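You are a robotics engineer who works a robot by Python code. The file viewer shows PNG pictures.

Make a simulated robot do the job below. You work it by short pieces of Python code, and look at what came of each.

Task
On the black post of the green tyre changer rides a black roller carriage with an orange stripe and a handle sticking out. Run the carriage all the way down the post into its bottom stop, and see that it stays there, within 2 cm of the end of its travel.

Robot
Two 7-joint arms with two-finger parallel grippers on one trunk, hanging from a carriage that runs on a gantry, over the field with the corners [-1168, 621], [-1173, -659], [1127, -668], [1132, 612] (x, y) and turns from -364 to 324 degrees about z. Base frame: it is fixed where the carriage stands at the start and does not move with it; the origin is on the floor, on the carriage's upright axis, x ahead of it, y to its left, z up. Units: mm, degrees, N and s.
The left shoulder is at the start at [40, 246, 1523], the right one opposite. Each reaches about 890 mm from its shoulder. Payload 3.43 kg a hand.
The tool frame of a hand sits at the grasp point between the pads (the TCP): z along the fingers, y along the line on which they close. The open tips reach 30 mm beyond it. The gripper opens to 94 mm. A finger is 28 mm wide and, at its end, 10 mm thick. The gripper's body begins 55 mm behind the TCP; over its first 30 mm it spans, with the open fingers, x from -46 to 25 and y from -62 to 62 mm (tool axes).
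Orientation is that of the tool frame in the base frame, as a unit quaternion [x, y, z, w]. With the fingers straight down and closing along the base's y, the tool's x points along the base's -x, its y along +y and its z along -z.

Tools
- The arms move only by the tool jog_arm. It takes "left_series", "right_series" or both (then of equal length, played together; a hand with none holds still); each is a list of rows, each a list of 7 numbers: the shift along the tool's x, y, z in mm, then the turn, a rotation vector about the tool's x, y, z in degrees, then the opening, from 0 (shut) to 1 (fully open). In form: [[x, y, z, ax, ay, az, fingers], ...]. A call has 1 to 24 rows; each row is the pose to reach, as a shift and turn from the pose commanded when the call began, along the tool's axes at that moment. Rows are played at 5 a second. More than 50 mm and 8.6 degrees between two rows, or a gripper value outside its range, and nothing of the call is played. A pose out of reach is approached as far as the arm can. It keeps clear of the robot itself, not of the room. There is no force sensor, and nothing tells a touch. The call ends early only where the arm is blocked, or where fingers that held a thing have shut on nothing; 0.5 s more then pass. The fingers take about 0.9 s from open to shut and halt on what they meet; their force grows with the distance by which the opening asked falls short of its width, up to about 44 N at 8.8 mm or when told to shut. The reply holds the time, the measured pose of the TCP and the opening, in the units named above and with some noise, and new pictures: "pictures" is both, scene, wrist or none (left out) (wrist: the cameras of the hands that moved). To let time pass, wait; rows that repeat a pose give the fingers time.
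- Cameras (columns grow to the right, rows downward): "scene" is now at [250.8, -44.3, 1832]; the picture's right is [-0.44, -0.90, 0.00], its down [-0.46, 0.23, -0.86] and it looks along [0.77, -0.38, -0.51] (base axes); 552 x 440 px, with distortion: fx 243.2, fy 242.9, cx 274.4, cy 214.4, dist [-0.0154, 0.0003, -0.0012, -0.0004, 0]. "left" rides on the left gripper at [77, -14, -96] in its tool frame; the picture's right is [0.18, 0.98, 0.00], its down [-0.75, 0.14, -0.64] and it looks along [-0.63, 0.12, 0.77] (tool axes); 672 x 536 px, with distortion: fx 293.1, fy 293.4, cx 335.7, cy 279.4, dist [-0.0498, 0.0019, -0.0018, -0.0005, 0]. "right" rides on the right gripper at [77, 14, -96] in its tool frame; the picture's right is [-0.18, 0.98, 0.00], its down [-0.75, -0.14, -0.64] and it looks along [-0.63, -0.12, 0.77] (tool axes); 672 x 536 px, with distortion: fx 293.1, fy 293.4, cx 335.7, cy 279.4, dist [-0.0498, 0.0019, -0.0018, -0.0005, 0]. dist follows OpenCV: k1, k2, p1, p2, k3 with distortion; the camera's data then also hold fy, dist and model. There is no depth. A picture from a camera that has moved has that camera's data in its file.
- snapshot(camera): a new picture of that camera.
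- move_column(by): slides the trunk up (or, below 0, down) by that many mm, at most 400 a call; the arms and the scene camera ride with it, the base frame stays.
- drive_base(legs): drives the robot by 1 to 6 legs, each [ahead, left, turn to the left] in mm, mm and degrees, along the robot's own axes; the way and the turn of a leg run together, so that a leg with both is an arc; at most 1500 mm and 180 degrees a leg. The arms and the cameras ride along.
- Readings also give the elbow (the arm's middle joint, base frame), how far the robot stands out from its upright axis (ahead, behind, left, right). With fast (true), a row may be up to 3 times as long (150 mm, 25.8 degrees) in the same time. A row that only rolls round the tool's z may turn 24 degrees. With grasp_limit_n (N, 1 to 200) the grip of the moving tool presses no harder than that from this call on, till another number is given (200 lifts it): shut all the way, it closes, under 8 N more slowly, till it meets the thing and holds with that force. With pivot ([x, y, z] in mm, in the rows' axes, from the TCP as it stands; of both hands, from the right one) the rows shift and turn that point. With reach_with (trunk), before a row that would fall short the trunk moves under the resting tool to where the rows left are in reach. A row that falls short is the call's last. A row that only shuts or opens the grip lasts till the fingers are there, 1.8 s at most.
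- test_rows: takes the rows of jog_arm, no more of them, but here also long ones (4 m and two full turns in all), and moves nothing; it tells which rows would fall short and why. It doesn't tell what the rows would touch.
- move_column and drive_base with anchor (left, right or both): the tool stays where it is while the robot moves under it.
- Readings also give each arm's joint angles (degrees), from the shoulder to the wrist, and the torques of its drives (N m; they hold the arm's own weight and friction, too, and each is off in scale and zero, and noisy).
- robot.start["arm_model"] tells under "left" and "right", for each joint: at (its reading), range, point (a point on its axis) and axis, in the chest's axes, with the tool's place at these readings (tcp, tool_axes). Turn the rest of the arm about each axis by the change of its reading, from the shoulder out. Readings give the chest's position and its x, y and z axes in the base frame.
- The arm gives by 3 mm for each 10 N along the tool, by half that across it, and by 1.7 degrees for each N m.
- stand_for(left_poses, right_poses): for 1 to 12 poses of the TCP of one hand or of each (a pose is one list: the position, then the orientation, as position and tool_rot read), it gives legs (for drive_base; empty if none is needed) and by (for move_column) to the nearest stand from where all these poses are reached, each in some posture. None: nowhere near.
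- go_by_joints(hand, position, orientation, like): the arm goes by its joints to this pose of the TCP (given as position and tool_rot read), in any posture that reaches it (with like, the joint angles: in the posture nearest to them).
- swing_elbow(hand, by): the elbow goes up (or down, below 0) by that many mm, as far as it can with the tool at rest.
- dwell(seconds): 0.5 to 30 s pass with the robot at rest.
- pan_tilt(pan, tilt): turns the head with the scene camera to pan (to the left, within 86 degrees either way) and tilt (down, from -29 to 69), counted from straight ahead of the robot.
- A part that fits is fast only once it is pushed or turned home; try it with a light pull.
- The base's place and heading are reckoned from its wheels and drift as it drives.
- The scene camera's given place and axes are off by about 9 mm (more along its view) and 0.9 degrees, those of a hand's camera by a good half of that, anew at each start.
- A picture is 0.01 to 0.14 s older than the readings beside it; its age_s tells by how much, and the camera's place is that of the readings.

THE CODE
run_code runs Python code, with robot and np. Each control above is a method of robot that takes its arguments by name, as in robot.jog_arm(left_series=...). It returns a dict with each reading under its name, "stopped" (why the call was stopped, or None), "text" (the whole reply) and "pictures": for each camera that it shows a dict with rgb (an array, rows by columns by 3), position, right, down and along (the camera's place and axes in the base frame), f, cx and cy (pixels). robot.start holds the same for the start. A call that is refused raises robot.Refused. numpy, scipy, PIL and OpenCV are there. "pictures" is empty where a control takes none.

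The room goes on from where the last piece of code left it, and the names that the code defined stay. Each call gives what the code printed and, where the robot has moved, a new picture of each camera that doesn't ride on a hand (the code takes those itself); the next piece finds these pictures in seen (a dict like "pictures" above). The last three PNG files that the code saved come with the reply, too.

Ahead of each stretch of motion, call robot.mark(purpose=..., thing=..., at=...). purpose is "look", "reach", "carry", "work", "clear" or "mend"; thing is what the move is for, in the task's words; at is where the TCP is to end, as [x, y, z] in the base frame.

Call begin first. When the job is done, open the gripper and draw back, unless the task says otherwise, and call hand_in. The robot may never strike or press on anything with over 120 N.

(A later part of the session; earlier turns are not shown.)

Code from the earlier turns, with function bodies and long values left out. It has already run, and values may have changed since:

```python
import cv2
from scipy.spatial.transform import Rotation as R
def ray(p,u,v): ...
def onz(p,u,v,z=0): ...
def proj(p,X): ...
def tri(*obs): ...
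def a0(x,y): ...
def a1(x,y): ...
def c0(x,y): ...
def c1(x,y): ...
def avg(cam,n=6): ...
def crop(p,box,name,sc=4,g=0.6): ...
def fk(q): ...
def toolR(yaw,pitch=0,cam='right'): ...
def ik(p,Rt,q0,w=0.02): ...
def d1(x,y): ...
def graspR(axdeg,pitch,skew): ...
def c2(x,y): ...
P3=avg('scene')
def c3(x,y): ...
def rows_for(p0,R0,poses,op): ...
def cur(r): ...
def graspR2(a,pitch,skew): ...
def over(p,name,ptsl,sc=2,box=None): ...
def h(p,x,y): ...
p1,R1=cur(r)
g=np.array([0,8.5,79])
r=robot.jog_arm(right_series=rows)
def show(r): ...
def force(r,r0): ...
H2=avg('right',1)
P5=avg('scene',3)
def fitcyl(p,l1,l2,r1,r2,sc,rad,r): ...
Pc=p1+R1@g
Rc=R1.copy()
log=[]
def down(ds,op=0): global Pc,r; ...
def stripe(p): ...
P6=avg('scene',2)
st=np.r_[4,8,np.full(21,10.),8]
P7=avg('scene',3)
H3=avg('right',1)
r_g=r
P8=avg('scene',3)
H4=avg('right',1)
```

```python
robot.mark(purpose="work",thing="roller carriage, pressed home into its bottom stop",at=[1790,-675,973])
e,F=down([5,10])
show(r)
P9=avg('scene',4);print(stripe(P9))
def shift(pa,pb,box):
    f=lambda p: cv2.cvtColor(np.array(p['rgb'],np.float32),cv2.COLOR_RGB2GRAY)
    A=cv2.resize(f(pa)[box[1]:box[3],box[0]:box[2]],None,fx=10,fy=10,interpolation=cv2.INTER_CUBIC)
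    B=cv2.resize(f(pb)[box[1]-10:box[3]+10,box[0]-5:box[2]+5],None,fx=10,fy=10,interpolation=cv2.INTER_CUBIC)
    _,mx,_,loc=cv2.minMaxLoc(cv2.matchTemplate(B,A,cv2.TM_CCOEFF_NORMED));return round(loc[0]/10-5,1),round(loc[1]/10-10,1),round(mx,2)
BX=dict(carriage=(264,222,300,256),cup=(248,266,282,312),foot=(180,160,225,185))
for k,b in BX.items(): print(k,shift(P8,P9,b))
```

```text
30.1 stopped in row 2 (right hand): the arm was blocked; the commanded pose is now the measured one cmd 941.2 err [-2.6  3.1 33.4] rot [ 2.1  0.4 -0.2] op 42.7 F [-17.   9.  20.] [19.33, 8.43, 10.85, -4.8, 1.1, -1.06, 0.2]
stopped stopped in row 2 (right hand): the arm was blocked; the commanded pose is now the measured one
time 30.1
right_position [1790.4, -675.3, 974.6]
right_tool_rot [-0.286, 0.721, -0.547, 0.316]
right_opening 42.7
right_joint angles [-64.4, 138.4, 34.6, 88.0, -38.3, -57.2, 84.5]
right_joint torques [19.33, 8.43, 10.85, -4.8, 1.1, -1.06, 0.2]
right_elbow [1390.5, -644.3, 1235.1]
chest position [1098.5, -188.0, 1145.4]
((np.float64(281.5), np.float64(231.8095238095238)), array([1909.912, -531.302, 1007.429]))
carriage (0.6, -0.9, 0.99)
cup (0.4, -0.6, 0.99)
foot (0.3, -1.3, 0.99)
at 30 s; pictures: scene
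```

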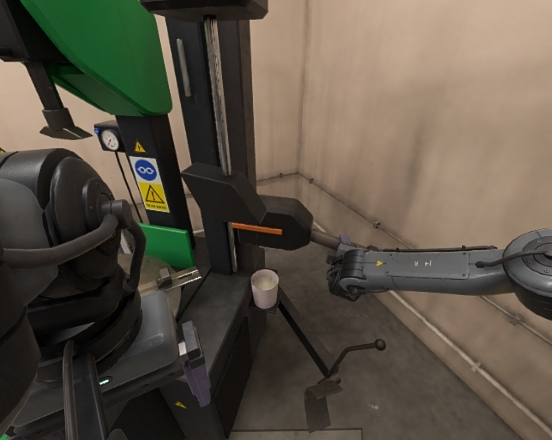

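```python
p2,R2=cur(r)
rows=[[0,0,0,0,0,0,1]]+[[0,0,-d,0,0,0,1] for d in(12,40,75,110,135,145)]
t=robot.test_rows(right_series=rows)['text'];print(t)
if 'every row' in t:
    robot.mark(purpose="clear",thing="handle of the roller carriage",at=(p2-145*R2[:,2]).tolist())
    r=robot.jog_arm(right_series=rows);show(r)
    P10=avg('scene',4);print(stripe(P10))
    H5=avg('right',1)
    robot.dwell(seconds=3)
    P11=avg('scene',4);print(stripe(P11));H6=avg('right',1)
    for k,b in BX.items(): print(k,shift(P9,P10,b),shift(P10,P11,b))
    print('hand cam',shift(H5,H6,(270,20,420,200)))
    crop(P11,(170,120,440,440),'b.png',4,0.55);crop(H6,(0,0,672,536),'a.png',1.5,0.6)
```

```text
right hand would fall short: row 6, 7 (row 6: joint 2, 5 at its end (1 is at the shoulder); short by 5.0 mm and 0.0 degrees; another posture of the arm reaches the last pose; with reach_with the robot looks for a place from which the rows are in reach)
at 30 s; pictures: scene
```

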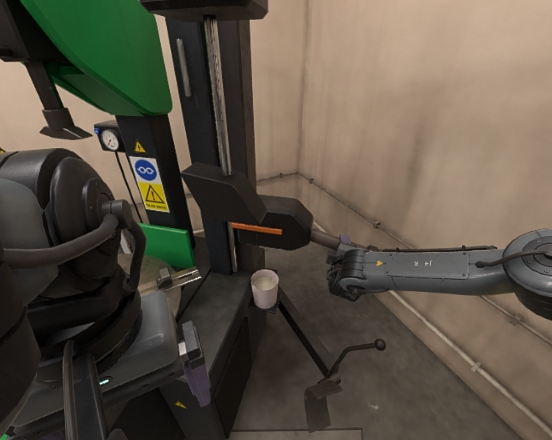

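```python
rows=[[0,0,0,0,0,0,1]]+[[x,0,-d,0,-a_,0,1] for x,d,a_ in((0,12,0),(0,40,0),(3,75,0.5),(12,108,2),(24,135,4),(30,146,5))]
t=robot.test_rows(right_series=rows)['text'];print(t)
if 'every row' in t:
    robot.mark(purpose="clear",thing="handle of the roller carriage",at=(p2+R2@np.array(rows[-1][:3])).tolist())
    r=robot.jog_arm(right_series=rows);show(r)
    P10=avg('scene',4);print(stripe(P10))
    H5=avg('right',1)
    robot.dwell(seconds=2)
    P11=avg('scene',4);print(stripe(P11));H6=avg('right',1)
    for k,b in BX.items(): print(k,shift(P9,P10,b),shift(P10,P11,b))
    print('hand cam',shift(H5,H6,(270,20,420,200)))
    crop(P11,(170,120,440,440),'b.png',4,0.55);crop(H6,(0,0,672,536),'a.png',1.5,0.6)
```

```text
every row is in reach
stopped None
time 33.0
right_position [1660.4, -606.2, 998.8]
right_tool_rot [-0.311, 0.705, -0.532, 0.351]
right_opening 93.8
right_joint angles [-56.8, 133.7, 37.6, 119.0, -77.8, -70.6, 121.4]
right_joint torques [14.92, 7.92, 9.09, -2.87, -0.61, -0.92, 0.11]
right_elbow [1360.6, -667.4, 1260.7]
chest position [1098.9, -187.5, 1145.8]
((np.float64(281.5), np.float64(231.96)), array([1910.156, -530.85 , 1007.798]))
((np.float64(281.5), np.float64(232.04166666666666)), array([1910.136, -530.886, 1007.433]))
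carriage (0.0, 0.3, 0.99) (0.0, 0.0, 1.0)
cup (0.2, 0.4, 0.99) (0.0, 0.0, 1.0)
foot (0.2, 0.6, 1.0) (0.0, 0.0, 1.0)
hand cam (-0.1, 0.7, 1.0)
at 35 s; pictures: scene, b.png, a.png
```

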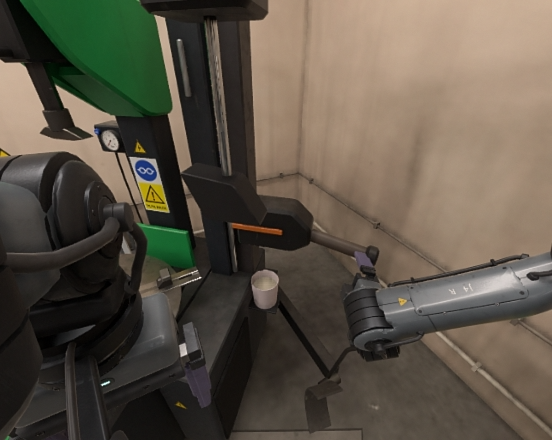

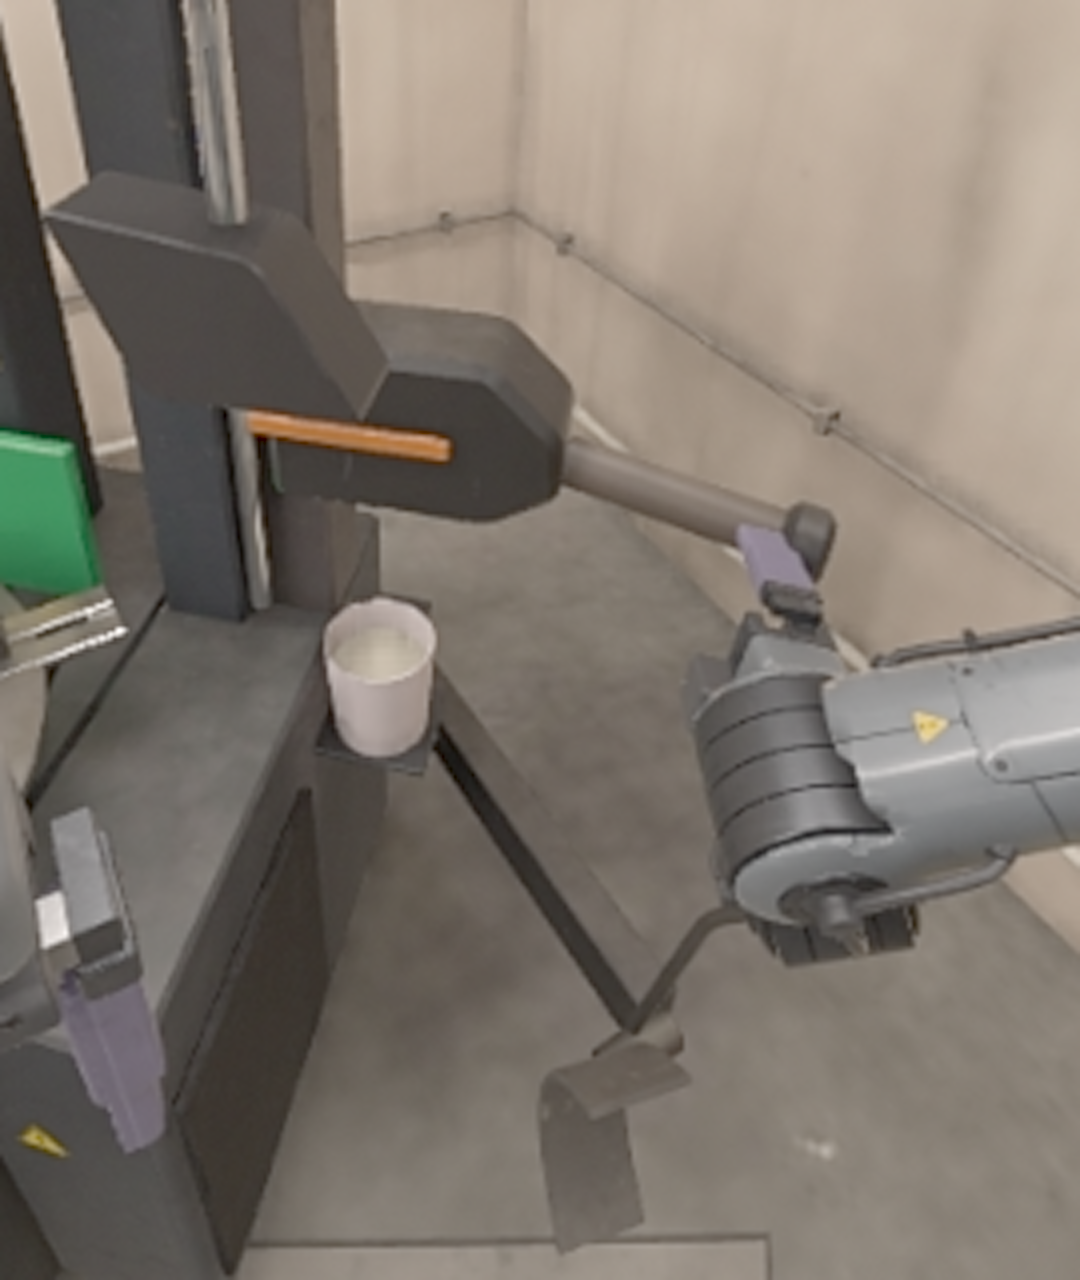

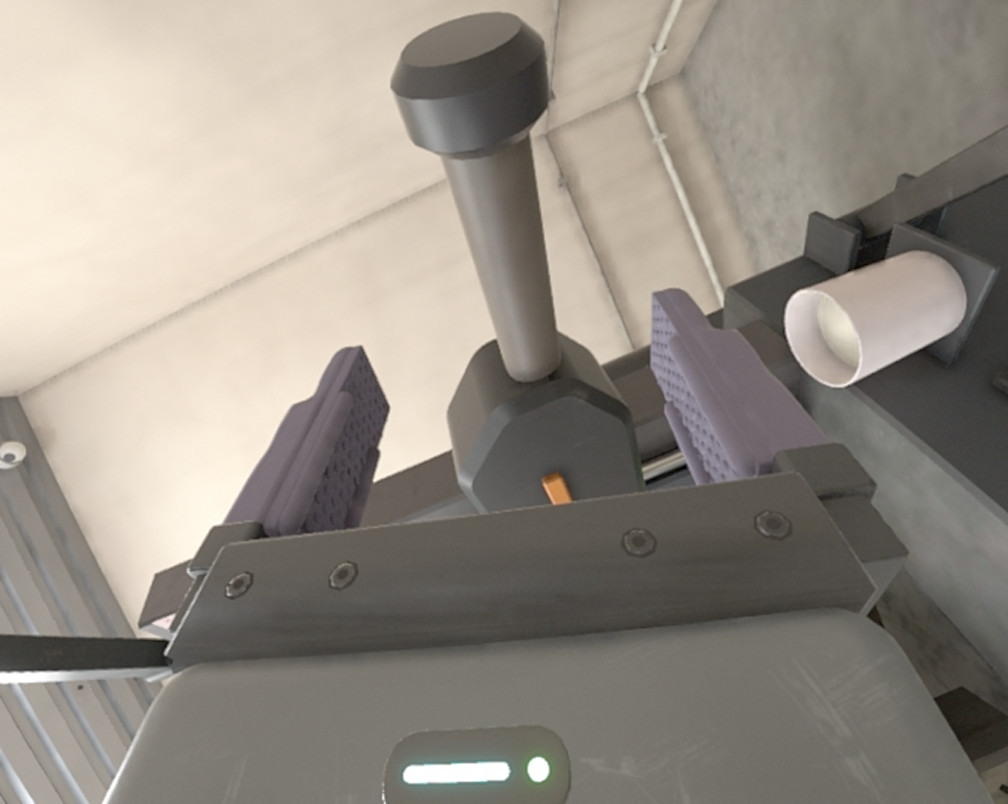

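Request:
hand_in()

```text
Handed in.
```

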